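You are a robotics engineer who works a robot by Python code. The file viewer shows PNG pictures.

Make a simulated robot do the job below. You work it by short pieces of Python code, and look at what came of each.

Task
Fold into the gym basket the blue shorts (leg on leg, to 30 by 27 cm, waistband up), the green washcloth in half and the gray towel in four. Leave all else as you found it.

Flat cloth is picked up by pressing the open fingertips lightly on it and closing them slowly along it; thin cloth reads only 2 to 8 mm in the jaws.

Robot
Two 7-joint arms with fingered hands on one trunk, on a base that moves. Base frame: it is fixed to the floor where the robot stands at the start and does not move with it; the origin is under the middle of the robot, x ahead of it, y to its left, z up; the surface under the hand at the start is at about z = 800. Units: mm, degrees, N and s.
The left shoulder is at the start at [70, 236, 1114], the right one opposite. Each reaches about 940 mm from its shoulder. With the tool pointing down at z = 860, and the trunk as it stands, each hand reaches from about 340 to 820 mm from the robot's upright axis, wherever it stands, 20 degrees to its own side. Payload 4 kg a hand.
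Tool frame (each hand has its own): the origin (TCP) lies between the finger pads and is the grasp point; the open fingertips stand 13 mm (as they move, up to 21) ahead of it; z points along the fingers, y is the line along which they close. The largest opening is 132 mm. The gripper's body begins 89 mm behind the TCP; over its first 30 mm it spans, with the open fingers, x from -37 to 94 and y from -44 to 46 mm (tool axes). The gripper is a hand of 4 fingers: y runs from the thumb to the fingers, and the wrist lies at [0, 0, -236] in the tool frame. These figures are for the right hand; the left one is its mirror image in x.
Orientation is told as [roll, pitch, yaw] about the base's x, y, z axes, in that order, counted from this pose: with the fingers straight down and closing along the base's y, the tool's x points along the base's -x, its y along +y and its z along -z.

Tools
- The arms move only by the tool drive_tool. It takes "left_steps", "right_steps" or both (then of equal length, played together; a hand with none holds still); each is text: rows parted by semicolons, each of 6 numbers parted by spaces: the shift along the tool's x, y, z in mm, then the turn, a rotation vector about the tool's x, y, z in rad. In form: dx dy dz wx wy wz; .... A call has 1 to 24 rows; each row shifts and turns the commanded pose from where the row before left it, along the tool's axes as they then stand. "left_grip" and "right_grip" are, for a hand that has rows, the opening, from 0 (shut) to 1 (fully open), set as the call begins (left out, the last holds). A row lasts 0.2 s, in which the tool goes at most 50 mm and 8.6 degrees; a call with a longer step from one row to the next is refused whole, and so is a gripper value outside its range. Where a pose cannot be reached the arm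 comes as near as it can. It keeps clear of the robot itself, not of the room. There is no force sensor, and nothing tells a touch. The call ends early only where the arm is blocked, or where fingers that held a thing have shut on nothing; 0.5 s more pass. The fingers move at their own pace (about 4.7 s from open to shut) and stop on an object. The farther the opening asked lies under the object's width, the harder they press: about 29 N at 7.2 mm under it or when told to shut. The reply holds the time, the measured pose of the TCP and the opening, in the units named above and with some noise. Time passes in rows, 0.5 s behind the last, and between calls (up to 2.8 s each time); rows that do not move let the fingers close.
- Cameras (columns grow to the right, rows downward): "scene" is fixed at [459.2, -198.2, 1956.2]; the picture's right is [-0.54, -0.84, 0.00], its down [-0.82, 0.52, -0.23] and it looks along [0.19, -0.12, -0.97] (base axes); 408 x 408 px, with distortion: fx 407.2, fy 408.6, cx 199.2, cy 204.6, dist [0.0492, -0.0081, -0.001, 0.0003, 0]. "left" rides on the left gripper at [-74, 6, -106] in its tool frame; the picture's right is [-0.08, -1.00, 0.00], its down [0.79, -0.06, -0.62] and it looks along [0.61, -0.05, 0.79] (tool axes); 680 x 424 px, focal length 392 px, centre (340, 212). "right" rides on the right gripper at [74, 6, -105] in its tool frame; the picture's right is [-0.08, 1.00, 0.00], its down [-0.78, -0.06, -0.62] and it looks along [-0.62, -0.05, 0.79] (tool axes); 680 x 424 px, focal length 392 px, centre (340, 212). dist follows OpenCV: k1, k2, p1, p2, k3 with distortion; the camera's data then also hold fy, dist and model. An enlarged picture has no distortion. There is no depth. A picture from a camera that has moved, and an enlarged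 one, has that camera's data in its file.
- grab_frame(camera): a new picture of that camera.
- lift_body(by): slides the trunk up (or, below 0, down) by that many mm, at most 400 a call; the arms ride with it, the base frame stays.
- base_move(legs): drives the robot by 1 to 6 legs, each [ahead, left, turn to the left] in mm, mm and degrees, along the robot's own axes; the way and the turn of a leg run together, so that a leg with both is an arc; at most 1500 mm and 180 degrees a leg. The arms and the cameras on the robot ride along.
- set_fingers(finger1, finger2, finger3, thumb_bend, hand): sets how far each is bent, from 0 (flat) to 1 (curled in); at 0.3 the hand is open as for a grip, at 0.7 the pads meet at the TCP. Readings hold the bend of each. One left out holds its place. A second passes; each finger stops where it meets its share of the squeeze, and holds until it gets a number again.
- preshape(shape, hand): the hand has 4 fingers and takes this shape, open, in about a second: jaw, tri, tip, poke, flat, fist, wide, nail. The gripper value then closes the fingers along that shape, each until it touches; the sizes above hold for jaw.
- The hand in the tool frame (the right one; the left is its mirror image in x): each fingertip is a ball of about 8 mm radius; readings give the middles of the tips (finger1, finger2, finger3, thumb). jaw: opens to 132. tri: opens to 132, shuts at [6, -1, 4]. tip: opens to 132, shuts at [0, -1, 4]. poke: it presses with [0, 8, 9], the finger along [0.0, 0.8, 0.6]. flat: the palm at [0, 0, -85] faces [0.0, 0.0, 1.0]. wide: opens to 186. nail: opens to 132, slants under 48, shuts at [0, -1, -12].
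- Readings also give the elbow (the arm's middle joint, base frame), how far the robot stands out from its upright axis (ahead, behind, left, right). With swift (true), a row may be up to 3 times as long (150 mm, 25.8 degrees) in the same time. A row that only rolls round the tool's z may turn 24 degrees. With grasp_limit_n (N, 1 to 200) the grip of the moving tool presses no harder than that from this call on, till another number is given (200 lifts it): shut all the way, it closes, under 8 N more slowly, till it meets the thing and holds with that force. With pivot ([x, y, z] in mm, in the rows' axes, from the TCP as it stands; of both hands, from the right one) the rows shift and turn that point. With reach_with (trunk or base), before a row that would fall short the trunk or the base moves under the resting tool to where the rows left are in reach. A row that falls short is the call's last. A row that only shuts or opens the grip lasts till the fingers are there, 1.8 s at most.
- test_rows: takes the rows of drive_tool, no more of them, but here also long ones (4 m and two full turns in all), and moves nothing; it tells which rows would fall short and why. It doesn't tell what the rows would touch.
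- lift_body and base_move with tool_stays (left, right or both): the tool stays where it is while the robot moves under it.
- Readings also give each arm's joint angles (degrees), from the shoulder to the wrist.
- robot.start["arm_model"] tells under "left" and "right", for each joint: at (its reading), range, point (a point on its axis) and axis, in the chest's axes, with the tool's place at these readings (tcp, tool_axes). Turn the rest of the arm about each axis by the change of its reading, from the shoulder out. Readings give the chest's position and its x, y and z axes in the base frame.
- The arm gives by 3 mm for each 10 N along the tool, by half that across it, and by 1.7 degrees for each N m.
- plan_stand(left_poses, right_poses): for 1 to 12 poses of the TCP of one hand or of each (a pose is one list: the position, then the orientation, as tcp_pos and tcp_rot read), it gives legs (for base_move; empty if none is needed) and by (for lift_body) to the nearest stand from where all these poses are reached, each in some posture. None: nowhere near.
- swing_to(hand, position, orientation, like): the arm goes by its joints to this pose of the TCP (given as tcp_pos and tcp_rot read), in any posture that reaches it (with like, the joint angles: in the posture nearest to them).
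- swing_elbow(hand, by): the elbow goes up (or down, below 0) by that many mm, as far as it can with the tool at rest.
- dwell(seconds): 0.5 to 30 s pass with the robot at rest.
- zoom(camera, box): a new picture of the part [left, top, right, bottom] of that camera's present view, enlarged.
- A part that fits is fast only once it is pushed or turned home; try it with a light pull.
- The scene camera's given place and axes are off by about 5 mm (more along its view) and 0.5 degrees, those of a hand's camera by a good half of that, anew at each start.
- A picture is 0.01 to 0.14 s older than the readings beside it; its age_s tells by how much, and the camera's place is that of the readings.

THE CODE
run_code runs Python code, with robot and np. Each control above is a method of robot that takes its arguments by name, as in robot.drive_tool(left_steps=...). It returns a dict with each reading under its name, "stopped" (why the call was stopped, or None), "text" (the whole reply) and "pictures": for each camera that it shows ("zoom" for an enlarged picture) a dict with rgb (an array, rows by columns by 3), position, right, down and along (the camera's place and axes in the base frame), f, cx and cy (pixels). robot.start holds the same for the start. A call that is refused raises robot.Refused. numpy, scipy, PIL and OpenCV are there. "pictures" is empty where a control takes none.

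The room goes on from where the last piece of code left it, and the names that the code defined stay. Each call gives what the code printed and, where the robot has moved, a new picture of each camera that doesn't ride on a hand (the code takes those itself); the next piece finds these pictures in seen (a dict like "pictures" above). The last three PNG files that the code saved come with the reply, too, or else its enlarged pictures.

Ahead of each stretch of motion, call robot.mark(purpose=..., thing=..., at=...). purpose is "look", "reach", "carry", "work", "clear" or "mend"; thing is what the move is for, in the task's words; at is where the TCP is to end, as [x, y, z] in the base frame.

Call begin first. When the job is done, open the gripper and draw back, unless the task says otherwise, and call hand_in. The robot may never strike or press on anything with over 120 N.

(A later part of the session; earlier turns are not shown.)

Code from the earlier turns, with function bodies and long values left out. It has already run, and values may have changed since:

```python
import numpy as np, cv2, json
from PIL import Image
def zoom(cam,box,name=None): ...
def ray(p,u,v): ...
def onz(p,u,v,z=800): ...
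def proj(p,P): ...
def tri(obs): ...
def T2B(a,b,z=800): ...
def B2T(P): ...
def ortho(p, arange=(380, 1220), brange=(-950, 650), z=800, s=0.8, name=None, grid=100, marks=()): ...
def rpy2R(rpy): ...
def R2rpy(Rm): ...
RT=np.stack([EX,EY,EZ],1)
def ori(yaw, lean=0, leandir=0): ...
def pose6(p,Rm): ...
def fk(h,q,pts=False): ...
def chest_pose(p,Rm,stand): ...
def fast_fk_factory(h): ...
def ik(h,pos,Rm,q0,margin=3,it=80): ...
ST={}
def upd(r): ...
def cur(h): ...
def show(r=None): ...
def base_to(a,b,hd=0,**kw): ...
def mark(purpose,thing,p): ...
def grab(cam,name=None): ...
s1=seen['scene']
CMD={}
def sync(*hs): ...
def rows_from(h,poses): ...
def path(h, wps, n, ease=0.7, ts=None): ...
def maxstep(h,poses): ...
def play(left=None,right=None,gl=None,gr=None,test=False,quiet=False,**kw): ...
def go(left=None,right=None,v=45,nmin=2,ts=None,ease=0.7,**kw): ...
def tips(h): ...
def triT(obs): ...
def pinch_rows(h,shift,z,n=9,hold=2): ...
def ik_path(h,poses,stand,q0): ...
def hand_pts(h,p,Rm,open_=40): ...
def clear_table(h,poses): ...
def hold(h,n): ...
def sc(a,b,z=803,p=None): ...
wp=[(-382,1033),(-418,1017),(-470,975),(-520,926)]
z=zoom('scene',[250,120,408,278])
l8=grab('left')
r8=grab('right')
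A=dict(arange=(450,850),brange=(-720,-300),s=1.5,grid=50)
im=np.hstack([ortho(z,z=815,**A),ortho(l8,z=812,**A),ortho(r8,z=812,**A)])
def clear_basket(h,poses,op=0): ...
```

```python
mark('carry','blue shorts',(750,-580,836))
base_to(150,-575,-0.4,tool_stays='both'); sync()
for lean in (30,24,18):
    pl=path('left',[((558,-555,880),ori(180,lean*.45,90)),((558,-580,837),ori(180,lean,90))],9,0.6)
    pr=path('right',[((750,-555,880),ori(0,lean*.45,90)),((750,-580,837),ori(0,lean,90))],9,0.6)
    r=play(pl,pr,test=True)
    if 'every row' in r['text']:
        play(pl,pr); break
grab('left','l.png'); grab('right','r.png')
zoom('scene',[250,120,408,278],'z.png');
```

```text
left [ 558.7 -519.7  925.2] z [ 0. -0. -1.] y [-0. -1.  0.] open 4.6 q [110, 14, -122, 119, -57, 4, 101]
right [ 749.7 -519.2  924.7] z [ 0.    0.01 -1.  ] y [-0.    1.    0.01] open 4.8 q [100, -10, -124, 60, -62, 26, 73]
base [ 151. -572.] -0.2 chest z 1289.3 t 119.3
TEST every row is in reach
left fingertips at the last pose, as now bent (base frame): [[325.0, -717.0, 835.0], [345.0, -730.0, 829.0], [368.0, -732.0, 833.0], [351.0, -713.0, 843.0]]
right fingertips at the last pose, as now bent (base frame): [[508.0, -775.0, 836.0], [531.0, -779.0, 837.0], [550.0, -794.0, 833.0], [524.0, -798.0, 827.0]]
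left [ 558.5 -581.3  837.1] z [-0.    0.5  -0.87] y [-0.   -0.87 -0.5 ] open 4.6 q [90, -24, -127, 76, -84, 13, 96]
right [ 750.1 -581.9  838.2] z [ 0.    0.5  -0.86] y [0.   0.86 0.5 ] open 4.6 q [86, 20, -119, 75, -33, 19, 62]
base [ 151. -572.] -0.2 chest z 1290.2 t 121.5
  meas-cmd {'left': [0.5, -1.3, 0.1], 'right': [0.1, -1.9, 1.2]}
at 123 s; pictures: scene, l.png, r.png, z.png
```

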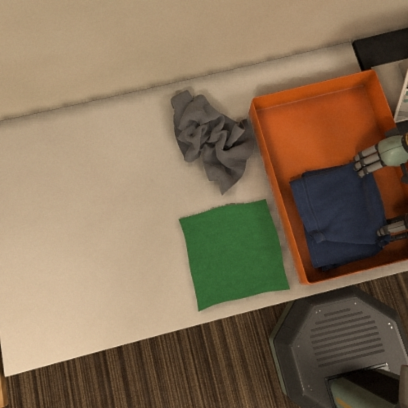

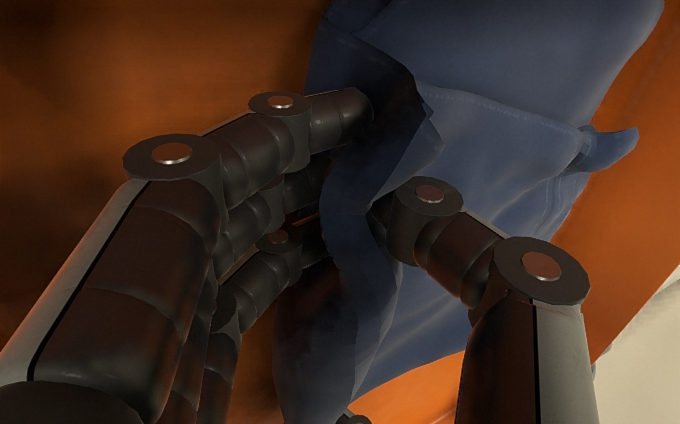

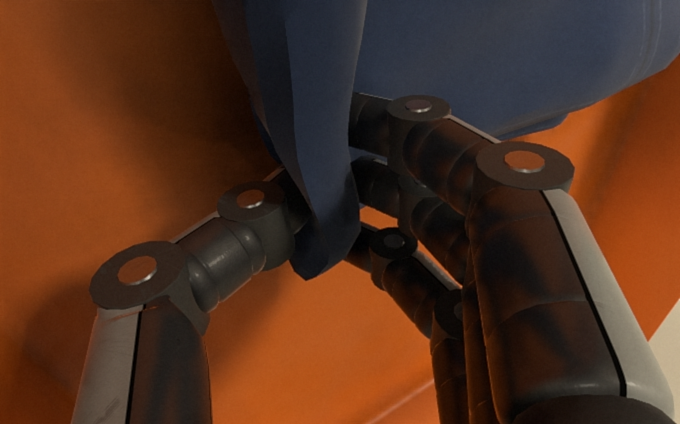

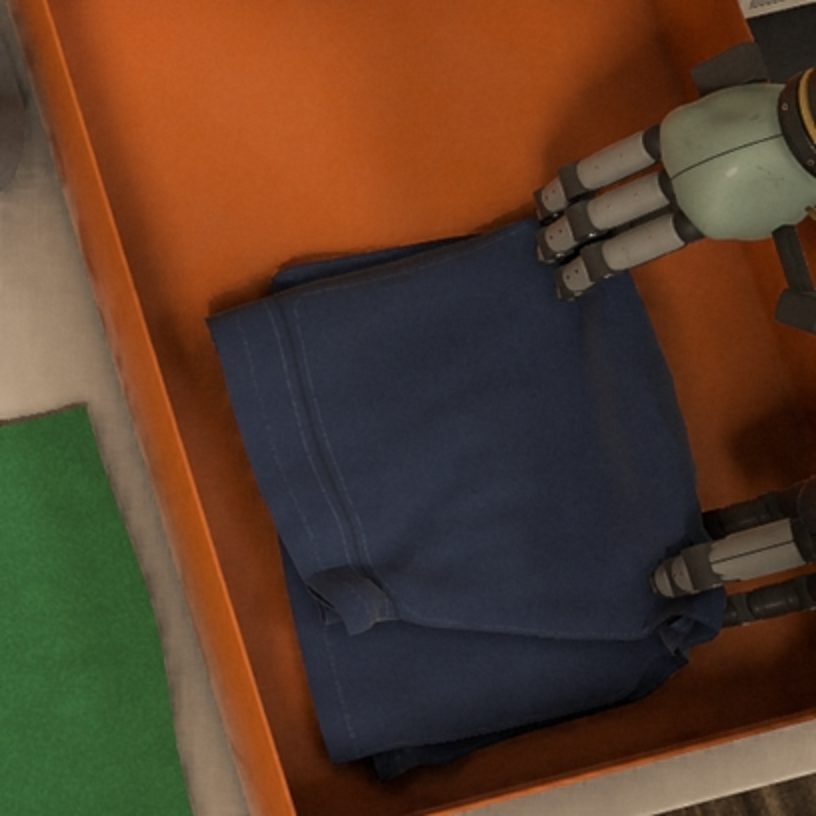

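```python
def rel(a,yaw,h):
    return hold(h,2)+path(h,[((a,-592,842),ori(yaw,20,90)),((a,-612,852),ori(yaw,4,90)),((a,-618,885),ori(yaw,0,90)),((a,-605,935),ori(yaw,0,90))],11,0.4)
pl=rel(558,180,'left'); pr=rel(750,0,'right')
print(clear_basket('left',pl,26),clear_basket('right',pr,26),maxstep('left',pl))
r=play(pl,pr,test=True)
if 'every row' in r['text']:
    mark('clear','blue shorts',(750,-605,935)); play(pl,pr,gl=26,gr=26)
grab('left','l.png'); grab('right','r.png')
zoom('scene',[250,120,408,278],'z.png');
```

```text
11 14 (np.float64(27.087765518332578), np.float64(4.535797473228306))
TEST every row is in reach
left fingertips at the last pose, as now bent (base frame): [[317.0, -741.0, 931.0], [336.0, -756.0, 929.0], [360.0, -758.0, 931.0], [343.0, -735.0, 933.0]]
right fingertips at the last pose, as now bent (base frame): [[499.0, -799.0, 931.0], [522.0, -803.0, 930.0], [541.0, -819.0, 931.0], [515.0, -825.0, 933.0]]
left [ 557.9 -605.1  934.8] z [ 0. -0. -1.] y [-0. -1.  0.] open 27.3 q [104, 4, -112, 109, -66, 6, 104]
right [ 749.7 -605.3  934.9] z [-0.  0. -1.] y [0. 1. 0.] open 27.1 q [103, 4, -122, 73, -63, 21, 70]
base [ 151. -572.] -0.2 chest z 1287.4 t 127.1
  meas-cmd {'left': [-0.1, -0.1, -0.2], 'right': [-0.3, -0.3, -0.1]}
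at 127 s; pictures: scene, l.png, r.png, z.png
```

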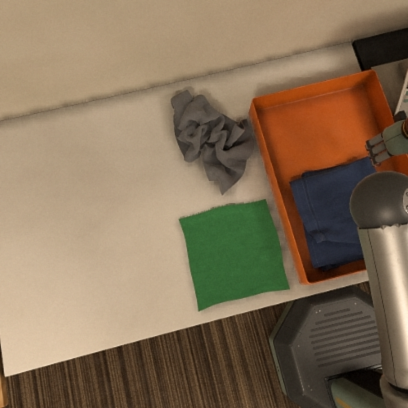

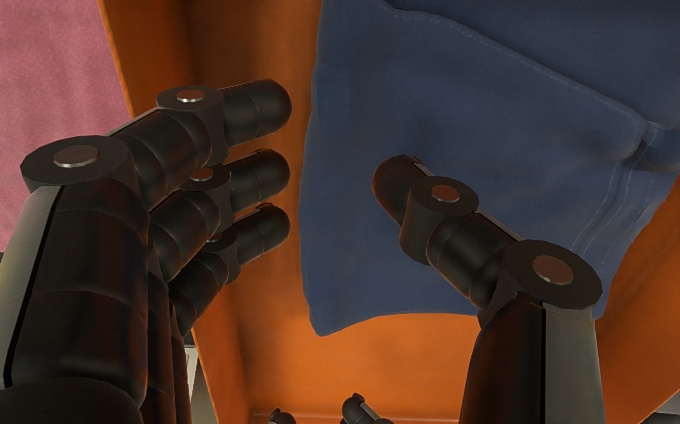

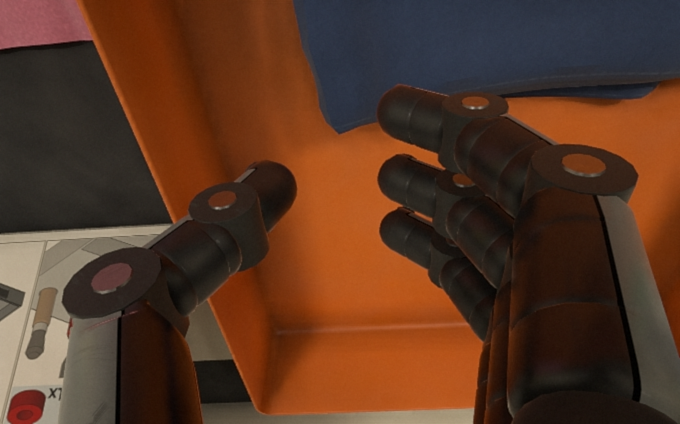

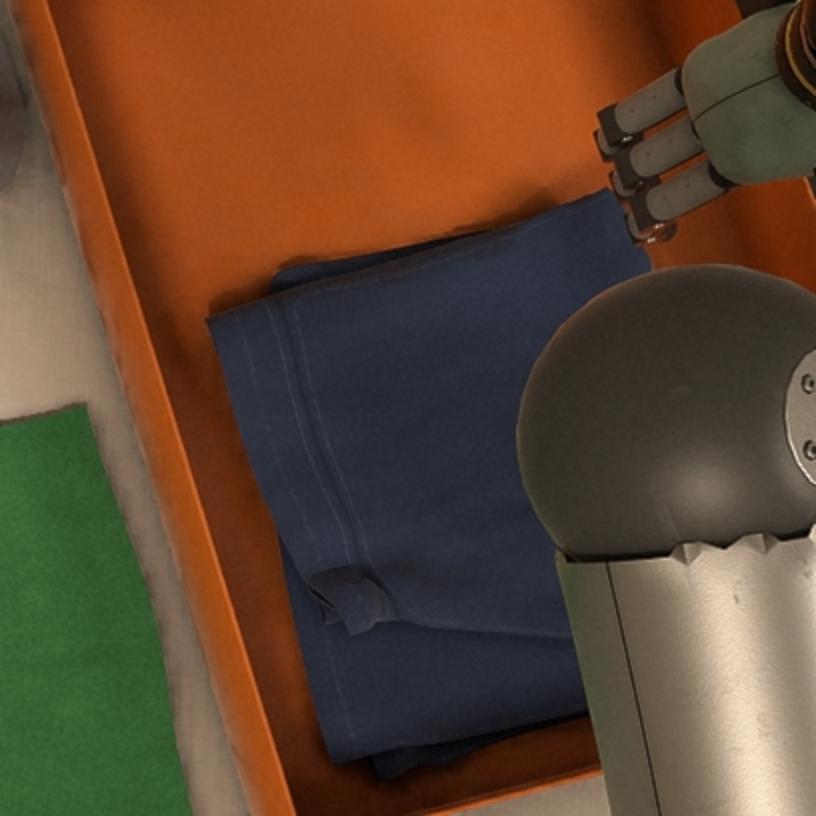

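```python
z=zoom('scene',[250,120,408,278]); l8=grab('left'); r8=grab('right')
A=dict(arange=(450,850),brange=(-720,-300),s=1.5,grid=50)
im=np.hstack([ortho(z,z=820,**A),ortho(l8,z=822,**A),ortho(r8,z=822,**A)])
Image.fromarray((np.clip(im*1.4,0,255)).astype(np.uint8)).save('o.png')
print('crest far',triT([(l8,319,336),(r8,338,133)]))
zs=zoom('scene',[296,220,356,280],'z.png')
```

```text
crest far (array([ 774.6, -607.7,  843.4]), [1.0, 1.0])
at 127 s; pictures: o.png, z.png
```

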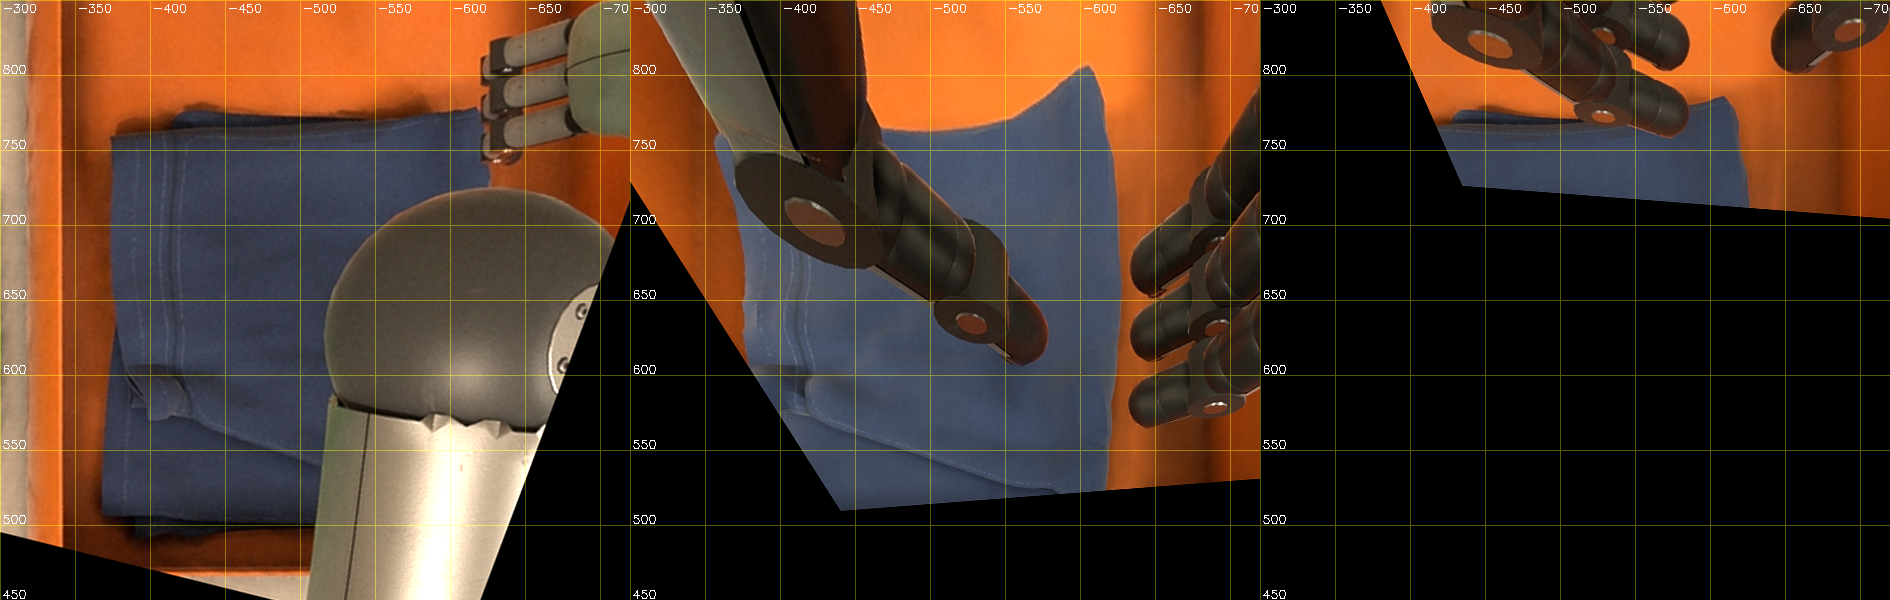

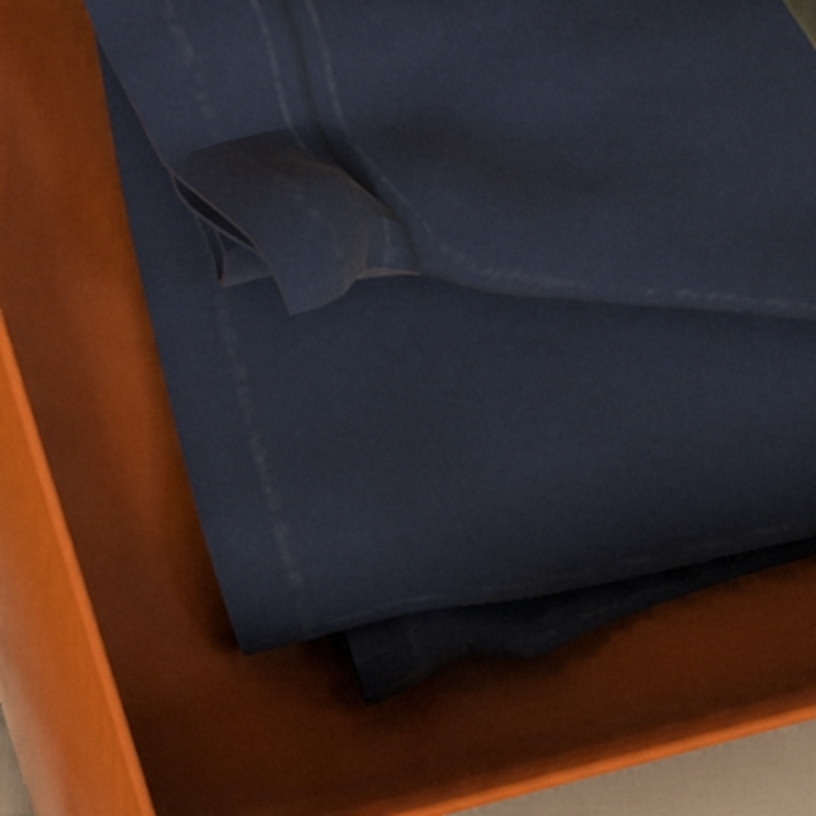

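```python
ts=[3,4.6,6,7.6]
pl=path('left',[((622,-415,885),None),((622,-400,843),None),((580,-400,834),None),((570,-400,915),None)],20,0.3,ts=ts)
pr=path('right',[((750,-606,865),None),((750,-608,836),None),((750,-612,829),None),((750,-600,915),None)],20,0.3,ts=ts)
print(clear_basket('left',pl,10),clear_basket('right',pr,10),maxstep('left',pl))
mark('work','blue shorts',(580,-400,834)); play(pl,pr,gl=8,gr=8)
l8=grab('left','l.png'); r8=grab('right','r.png')
zoom('scene',[250,120,408,278],'z.png');
```

```text
19 21 (np.float64(30.526715100029225), 0)
left [ 570.6 -399.6  915.2] z [-0. -0. -1.] y [-0. -1.  0.] open 8.1 q [105, 37, -121, 124, -65, -2, 83]
right [ 750.2 -599.8  915.1] z [ 0.  0. -1.] y [-0.  1.  0.] open 7.9 q [99, 3, -120, 70, -65, 18, 68]
base [ 151. -572.] -0.2 chest z 1289.7 t 131.8
  meas-cmd {'left': [0.6, 0.4, 0.2], 'right': [0.2, 0.2, 0.1]}
at 132 s; pictures: scene, l.png, r.png, z.png
```

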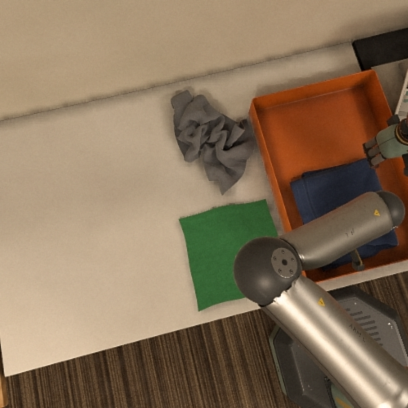

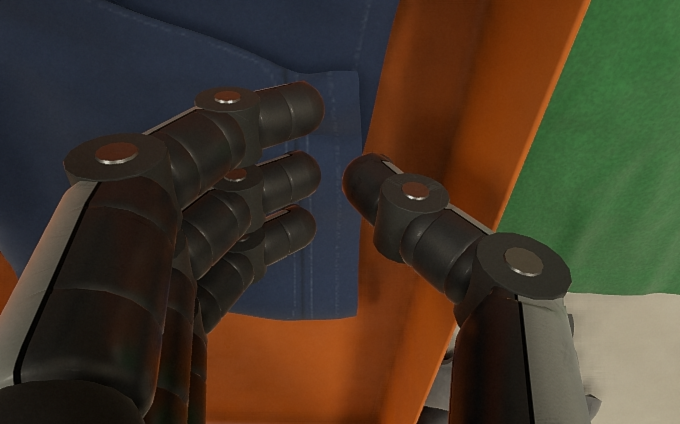

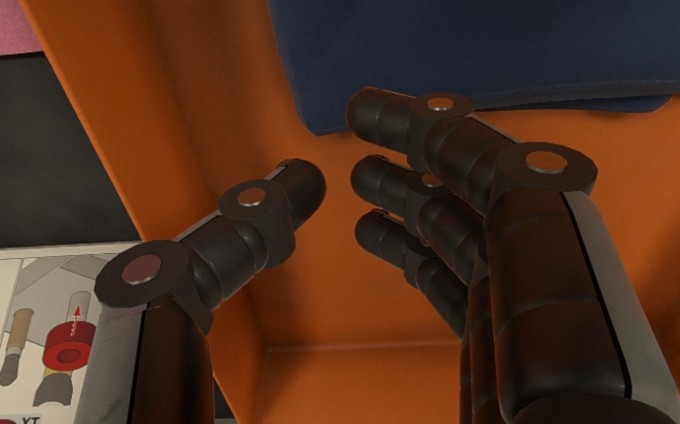

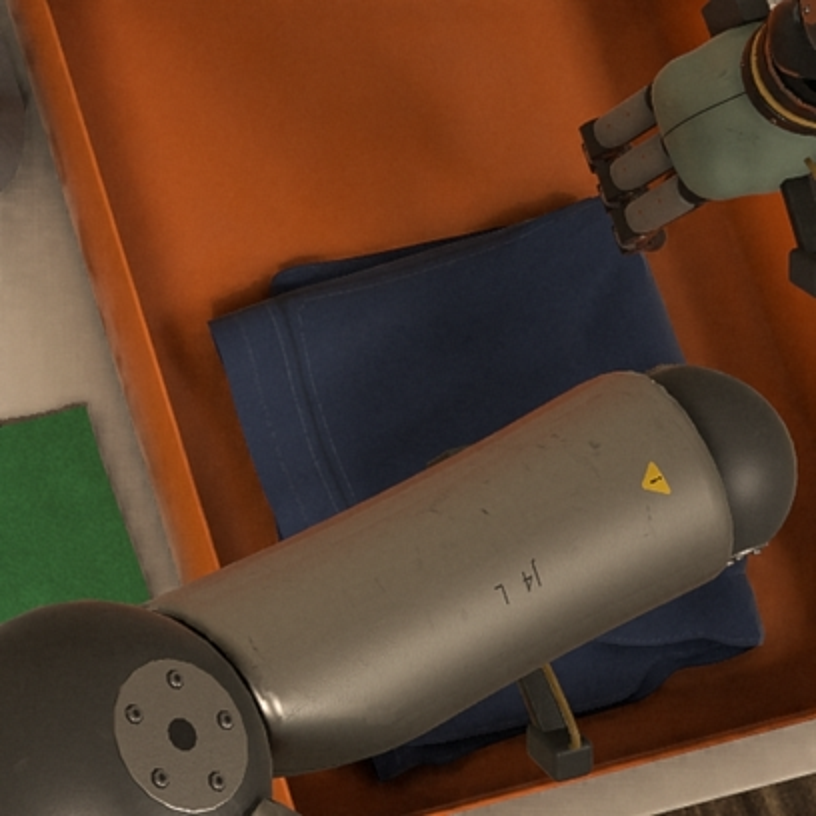

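```python
mark('reach','green washcloth',(702,-172,860))
go([((526,-512,940),None)],[((728,-519,940),None)],gl=46,gr=46,nmin=6,quiet=True)
base_to(125,-226,-0.2); sync()
l8=grab('left'); r8=grab('right')
go([((501,-165,868),ori(178))],[((703,-173,868),ori(-2))],v=25)
l9=grab('left','l.png'); r9=grab('right','r.png')
A=dict(arange=(440,780),brange=(-330,0),s=1.8,grid=20)
im=np.hstack([ortho(l8,z=803,marks=tips('left')+tips('right'),**A),ortho(r8,z=803,marks=tips('left')+tips('right'),**A),ortho(s1,z=803,marks=tips('left')+tips('right'),**A)])
Image.fromarray((np.clip(im*1.2,0,255)).astype(np.uint8)).save('o.png')
```

```text
left [ 501.8 -168.7  939.7] z [-0. -0. -1.] y [-0.01 -1.    0.  ] open 46.4 q [104, 19, -113, 126, -68, 1, 104]
right [ 702.9 -176.4  939.8] z [-0.  0. -1.] y [0.01 1.   0.  ] open 45.5 q [101, -7, -117, 66, -68, 21, 74]
base [ 128. -228.] -0.5 chest z 1289.7 t 136.7
left [ 501.1 -165.4  867.6] z [ 0. -0. -1.] y [-0.04 -1.    0.  ] open 46.4 q [96, 18, -118, 121, -64, -9, 98]
right [ 703.  -173.8  868.5] z [ 0.  0. -1.] y [0.03 1.   0.  ] open 45.5 q [93, -9, -120, 60, -64, 17, 74]
base [ 128. -228.] -0.5 chest z 1289.8 t 138.0
  meas-cmd {'left': [0.1, -0.4, -0.4], 'right': [-0.0, -0.8, 0.5]}
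at 138 s; pictures: scene, l.png, r.png, o.png
```

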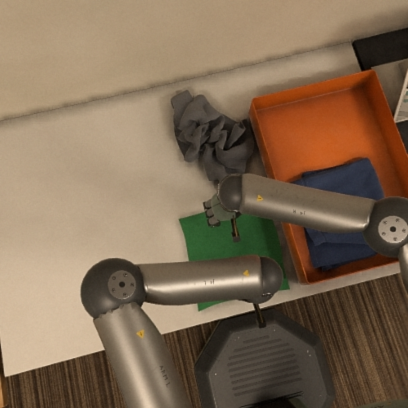

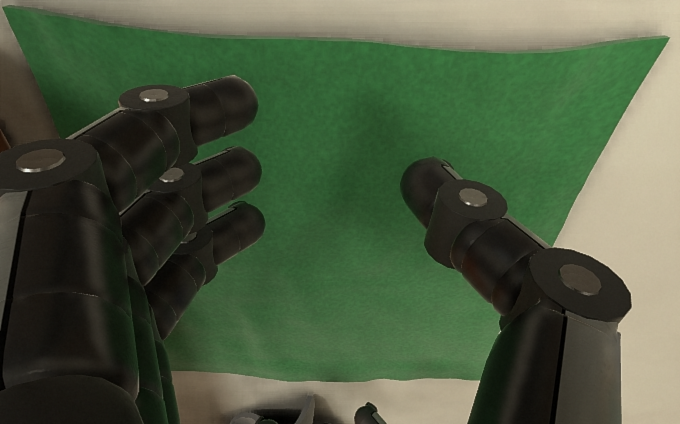

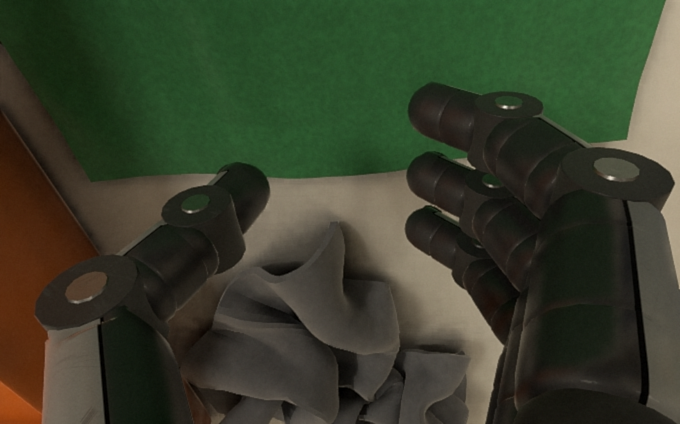

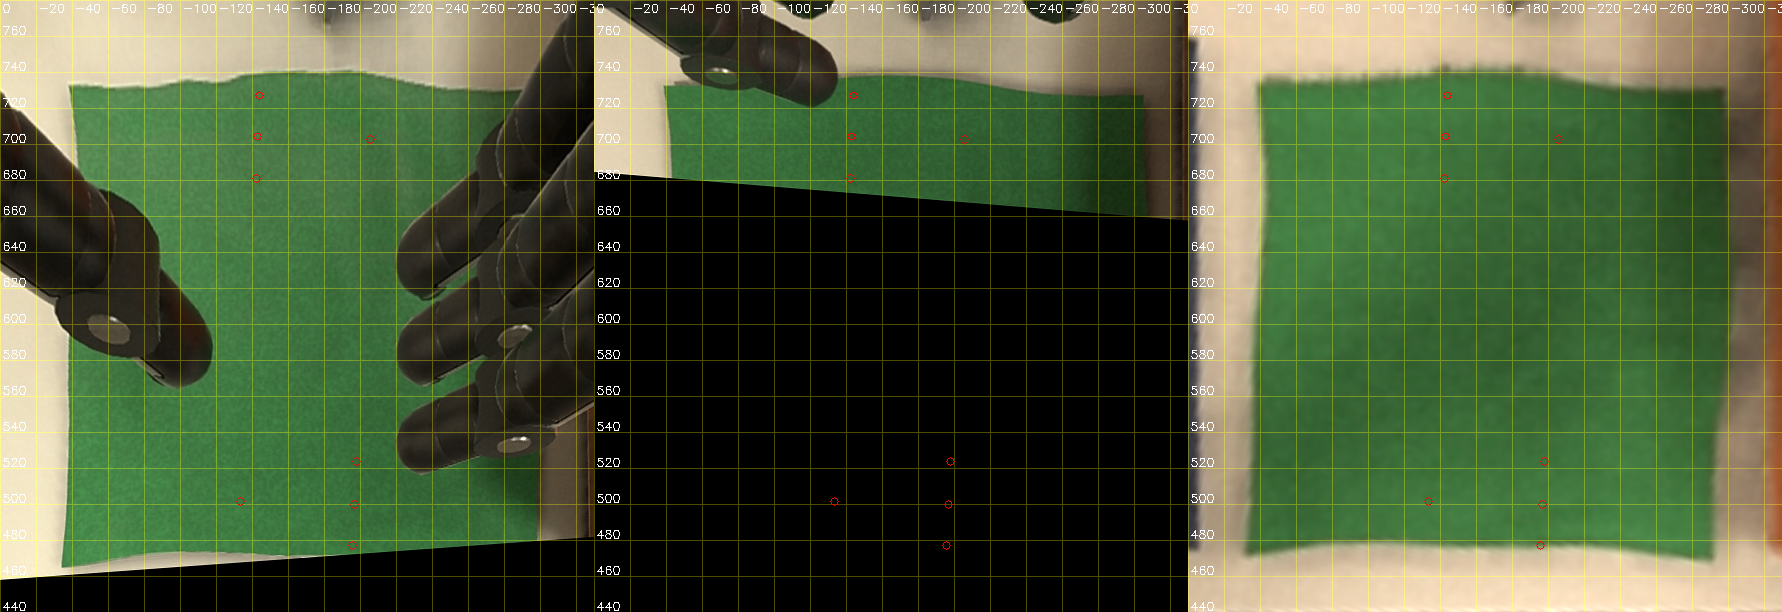

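```python
mark('reach','green washcloth',(708,-173,816))
go([((503,-168,828),None),((503,-168,813),None)],[((708,-173,828),None),((708,-173,813),None)],v=16,ease=0.9)
dz={h:B2T(cur(h)[0])[2]-CMD[h][0][2] for h in ('left','right')}
zl_=813-max(0,2.5-dz['left']); zr_=813-max(0,2.5-dz['right']); print(dz,zl_,zr_)
```

```text
left [ 502.8 -169.3  816. ] z [ 0.01 -0.01 -1.  ] y [-0.04 -1.    0.01] open 46.9 q [90, 16, -122, 114, -60, -13, 94]
right [ 708.7 -173.1  816.9] z [ 0.    0.01 -1.  ] y [0.03 1.   0.01] open 46.0 q [86, -12, -124, 50, -61, 17, 70]
base [ 128. -228.] -0.5 chest z 1289.8 t 139.7
  meas-cmd {'left': [-0.2, -1.3, 3.0], 'right': [0.7, -0.1, 3.9]}
{'left': np.float64(3.0), 'right': np.float64(3.8999999999999773)} 813 813
at 140 s; pictures: scene
```

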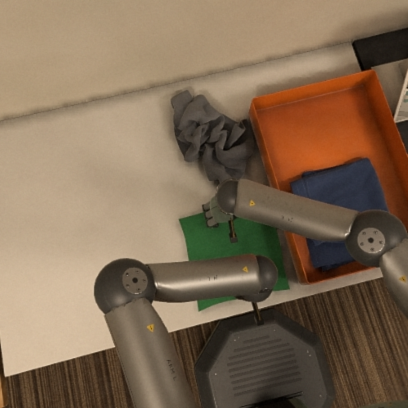

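```python
mark('work','green washcloth',(708,-173,816))
play(pinch_rows('left',(0,0),813.5,n=8,hold=2),pinch_rows('right',(0,0),814,n=8,hold=2),gl=0,gr=0)
print(ST['left_fingertips'],ST['right_fingertips'])
l9=grab('left','l.png'); r9=grab('right','r.png')
z=zoom('scene',[170,180,310,320])
A=dict(arange=(440,780),brange=(-330,0),s=1.8,grid=20)
im=np.hstack([ortho(p,z=803,marks=tips('left')+tips('right'),**A) for p in (l9,r9,z)])
Image.fromarray((np.clip(im*1.2,0,255)).astype(np.uint8)).save('o.png')
```

```text
left [ 503.5 -170.2  817.4] z [ 0.01 -0.01 -1.  ] y [-0.04 -1.    0.01] open 0.0 q [90, 16, -122, 114, -60, -13, 94]
right [ 708.6 -171.6  817.9] z [ 0.    0.01 -1.  ] y [0.03 1.   0.01] open 1.3 q [86, -13, -124, 50, -61, 17, 70]
base [ 128. -228.] -0.5 chest z 1289.5 t 142.2
  meas-cmd {'left': [0.5, -2.2, 3.9], 'right': [0.6, 1.4, 3.9]}
[[-23.6, 5.9, 5.3], [0.1, 8.3, 6.1], [23.6, 6.6, 5.4], [0.9, -13.0, 4.9]] [[23.6, 8.4, 6.1], [0.3, 8.3, 7.1], [-22.9, 5.1, 6.0], [-0.2, -14.0, 4.2]]
at 143 s; pictures: scene, l.png, r.png, o.png
```

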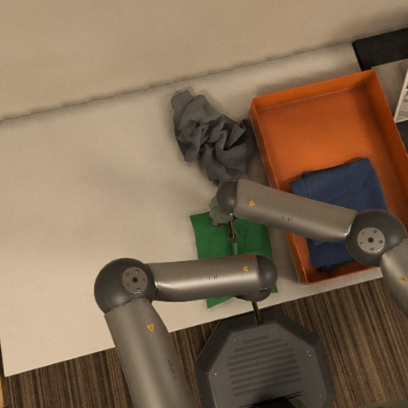

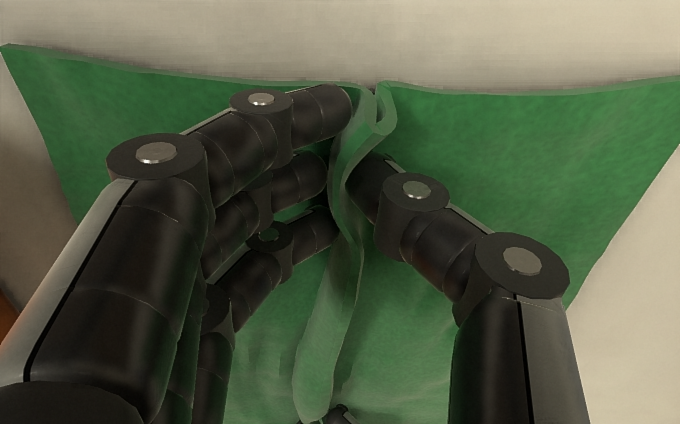

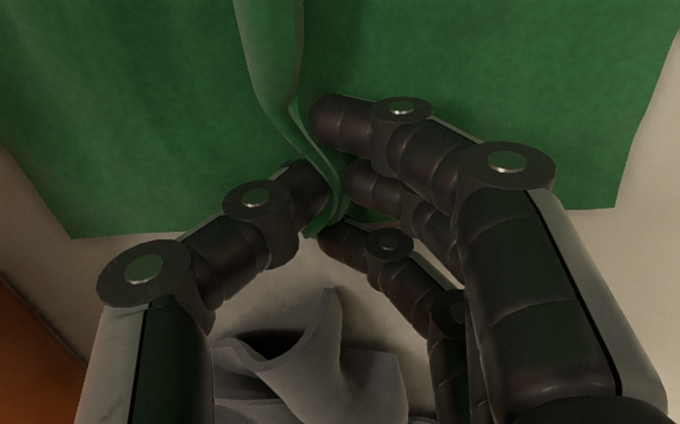

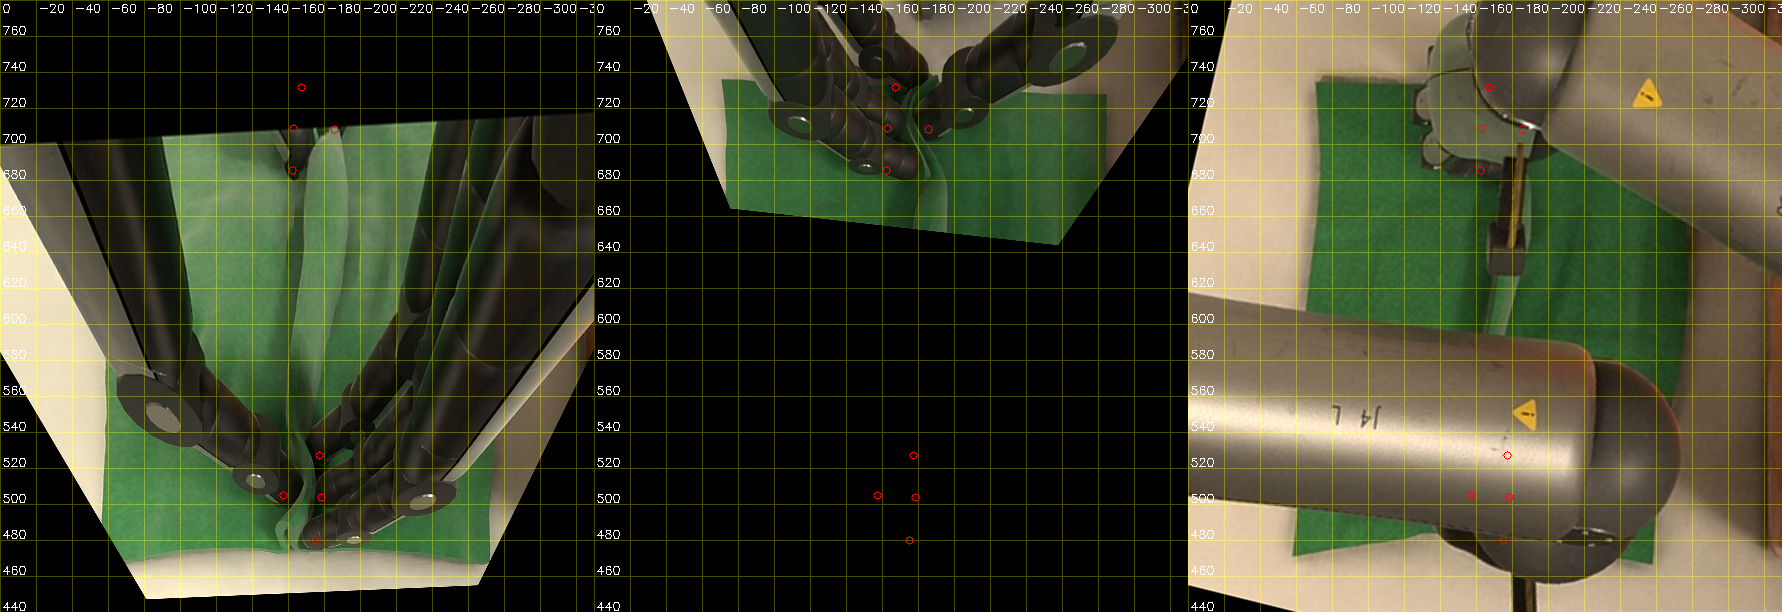

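```python
mark('carry','green washcloth',(735,-470,1020))
go([((504,-169,900),None),((505,-172,1020),ori(180))],[((708,-173,900),None),((709,-172,1020),ori(0))],v=36)
l9=grab('left','l.png')
base_to(155,-520,-0.3); sync()
r9=grab('right','r.png')
zoom('scene',[250,120,408,278],'z.png');
```

```text
left [ 506.2 -173.2 1020.3] z [ 0.01 -0.   -1.  ] y [-0. -1.  0.] open 0.0 q [116, 20, -109, 128, -68, 13, 107]
right [ 706.9 -172.1 1019.9] z [-0.    0.01 -1.  ] y [0.   1.   0.01] open 0.2 q [108, -7, -114, 65, -73, 27, 72]
base [ 128. -228.] -0.5 chest z 1290.7 t 145.0
  meas-cmd {'left': [1.2, -1.2, 0.3], 'right': [-2.1, -0.1, -0.1]}
left [ 533.1 -469.4 1020.5] z [ 0.01 -0.   -1.  ] y [ 0. -1.  0.] open 0.0 q [116, 20, -108, 128, -68, 13, 107]
right [ 734.1 -467.8 1019.9] z [-0.01  0.01 -1.  ] y [-0.    1.    0.01] open 0.2 q [108, -7, -114, 65, -73, 28, 72]
base [ 152. -528.] -0.4 chest z 1290.7 t 148.4
at 150 s; pictures: scene, l.png, r.png, z.png
```

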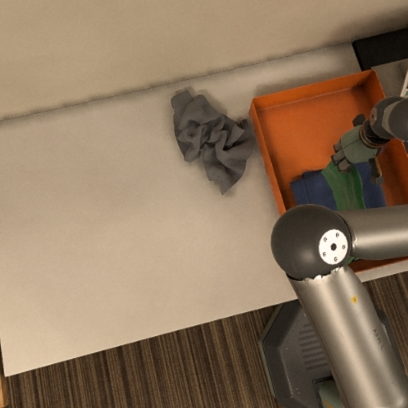

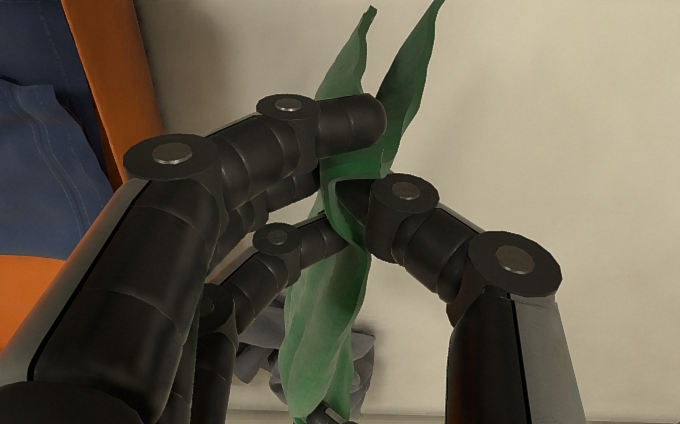

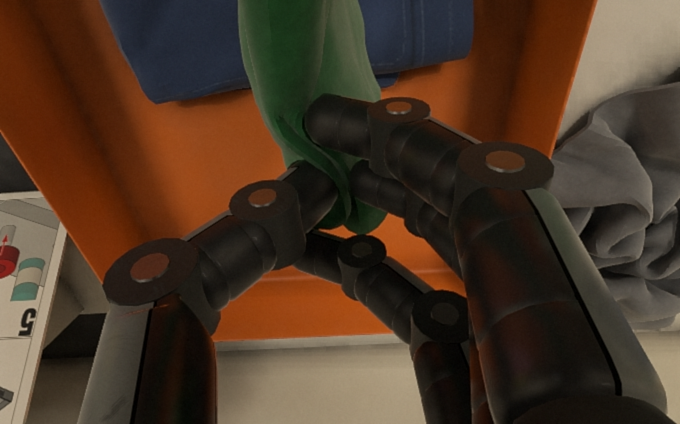

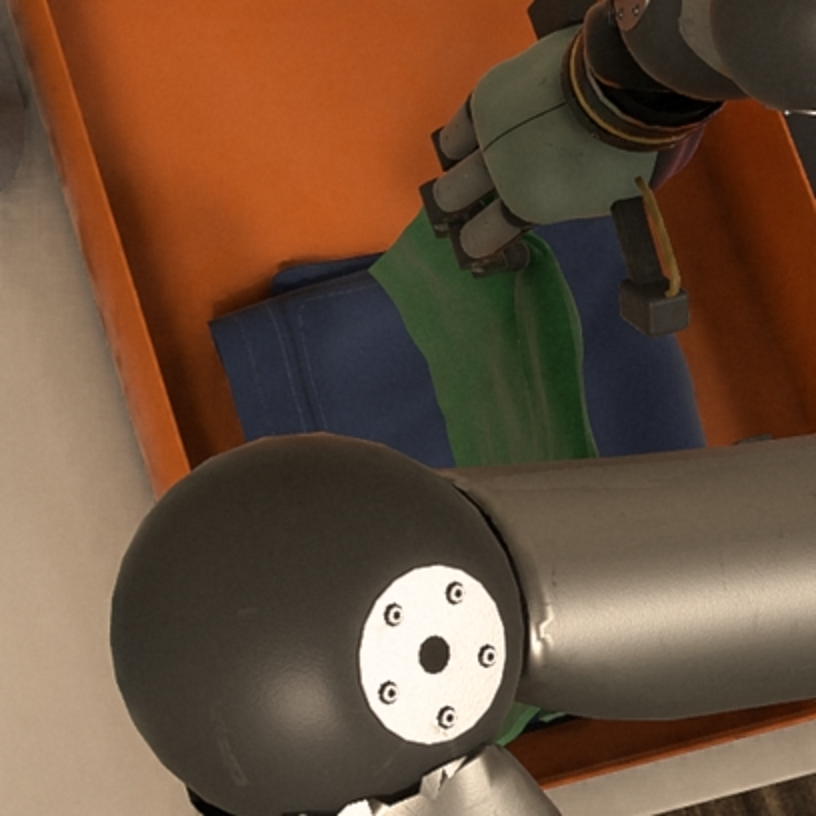

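```python
def lay(h,a,yaw,wp,n,ease=0.4,ld=-90): return path(h,[((a,b,z),ori(yaw,l,ld)) for b,z,l in wp],n,ease)
wp=[(-590,985,0),(-622,950,0),(-616,934,0),(-580,921,8),(-550,896,20)]
pl=lay('left',533,180,wp,17); pr=lay('right',734,0,wp,17)
print(clear_basket('left',pl),clear_basket('right',pr),maxstep('left',pl))
r=play(pl,pr,test=True)
if 'every row' in r['text']:
    mark('carry','green washcloth',(734,-550,896)); play(pl,pr)
l9=grab('left','l.png'); r9=grab('right','r.png')
zoom('scene',[250,120,408,278],'z.png');
```

```text
24 64 (np.float64(23.827819175420792), np.float64(3.5201684707452983))
TEST every row is in reach
left fingertips at the last pose, as now bent (base frame): [[311.0, -677.0, 894.0], [327.0, -702.0, 894.0], [352.0, -697.0, 893.0], [333.0, -682.0, 890.0]]
right fingertips at the last pose, as now bent (base frame): [[500.0, -748.0, 893.0], [524.0, -746.0, 888.0], [540.0, -773.0, 903.0], [519.0, -763.0, 897.0]]
left [ 534.1 -548.7  896.6] z [ 0.   -0.34 -0.94] y [-0.01 -0.94  0.34] open 0.0 q [97, 22, -118, 122, -45, -10, 94]
right [ 733.  -547.9  895.8] z [ 0.   -0.34 -0.94] y [ 0.    0.94 -0.34] open 0.2 q [96, -17, -131, 54, -77, 23, 68]
base [ 152. -528.] -0.4 chest z 1290.1 t 153.5
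  meas-cmd {'left': [1.1, 1.3, 0.6], 'right': [-1.0, 2.1, -0.2]}
at 154 s; pictures: scene, l.png, r.png, z.png
```

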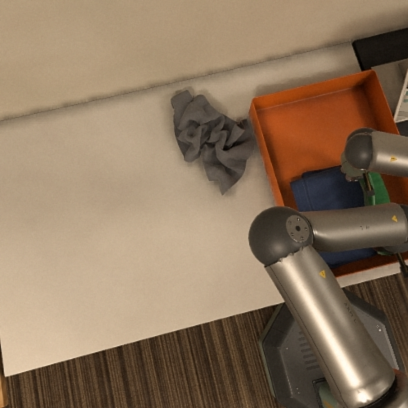

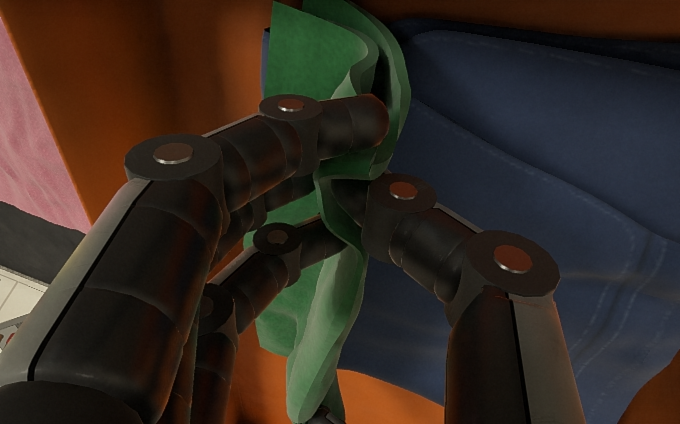

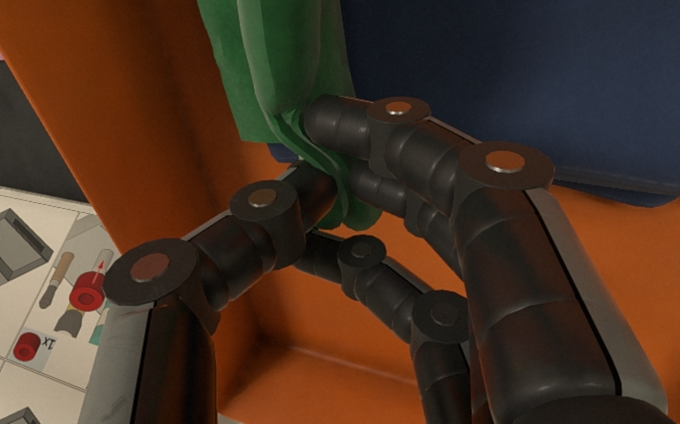

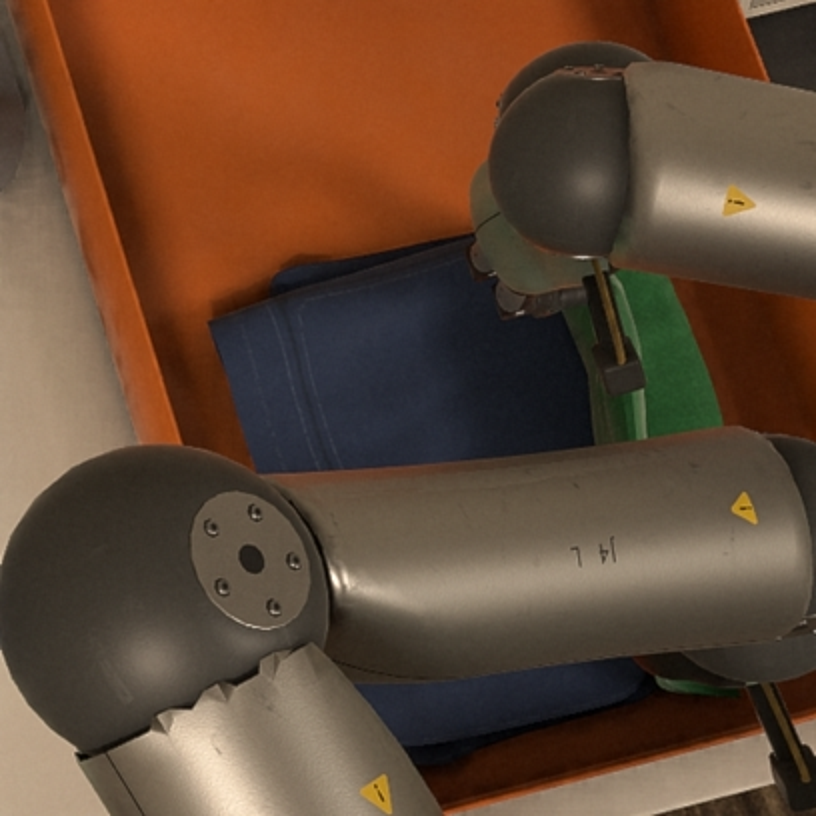

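```python
show()
l9=grab('left'); r9=grab('right'); z=zoom('scene',[270,120,408,278])
A=dict(arange=(450,850),brange=(-720,-420),s=1.8,grid=50)
im=np.hstack([ortho(p,z=828,**A) for p in (z,l9,r9)])
Image.fromarray((np.clip(im*1.3,0,255)).astype(np.uint8)).save('o.png')
zoom('left',[230,0,450,137],'zl.png'); zoom('right',[170,0,410,240],'zr.png')
```

```text
left [ 534.1 -548.7  896.6] z [ 0.   -0.34 -0.94] y [-0.01 -0.94  0.34] open 0.0 q [97, 22, -118, 122, -45, -10, 94]
right [ 733.  -547.9  895.8] z [ 0.   -0.34 -0.94] y [ 0.    0.94 -0.34] open 0.2 q [96, -17, -131, 54, -77, 23, 68]
base [ 152. -528.] -0.4 chest z 1290.1 t 153.5
at 154 s; pictures: o.png, zl.png, zr.png
```

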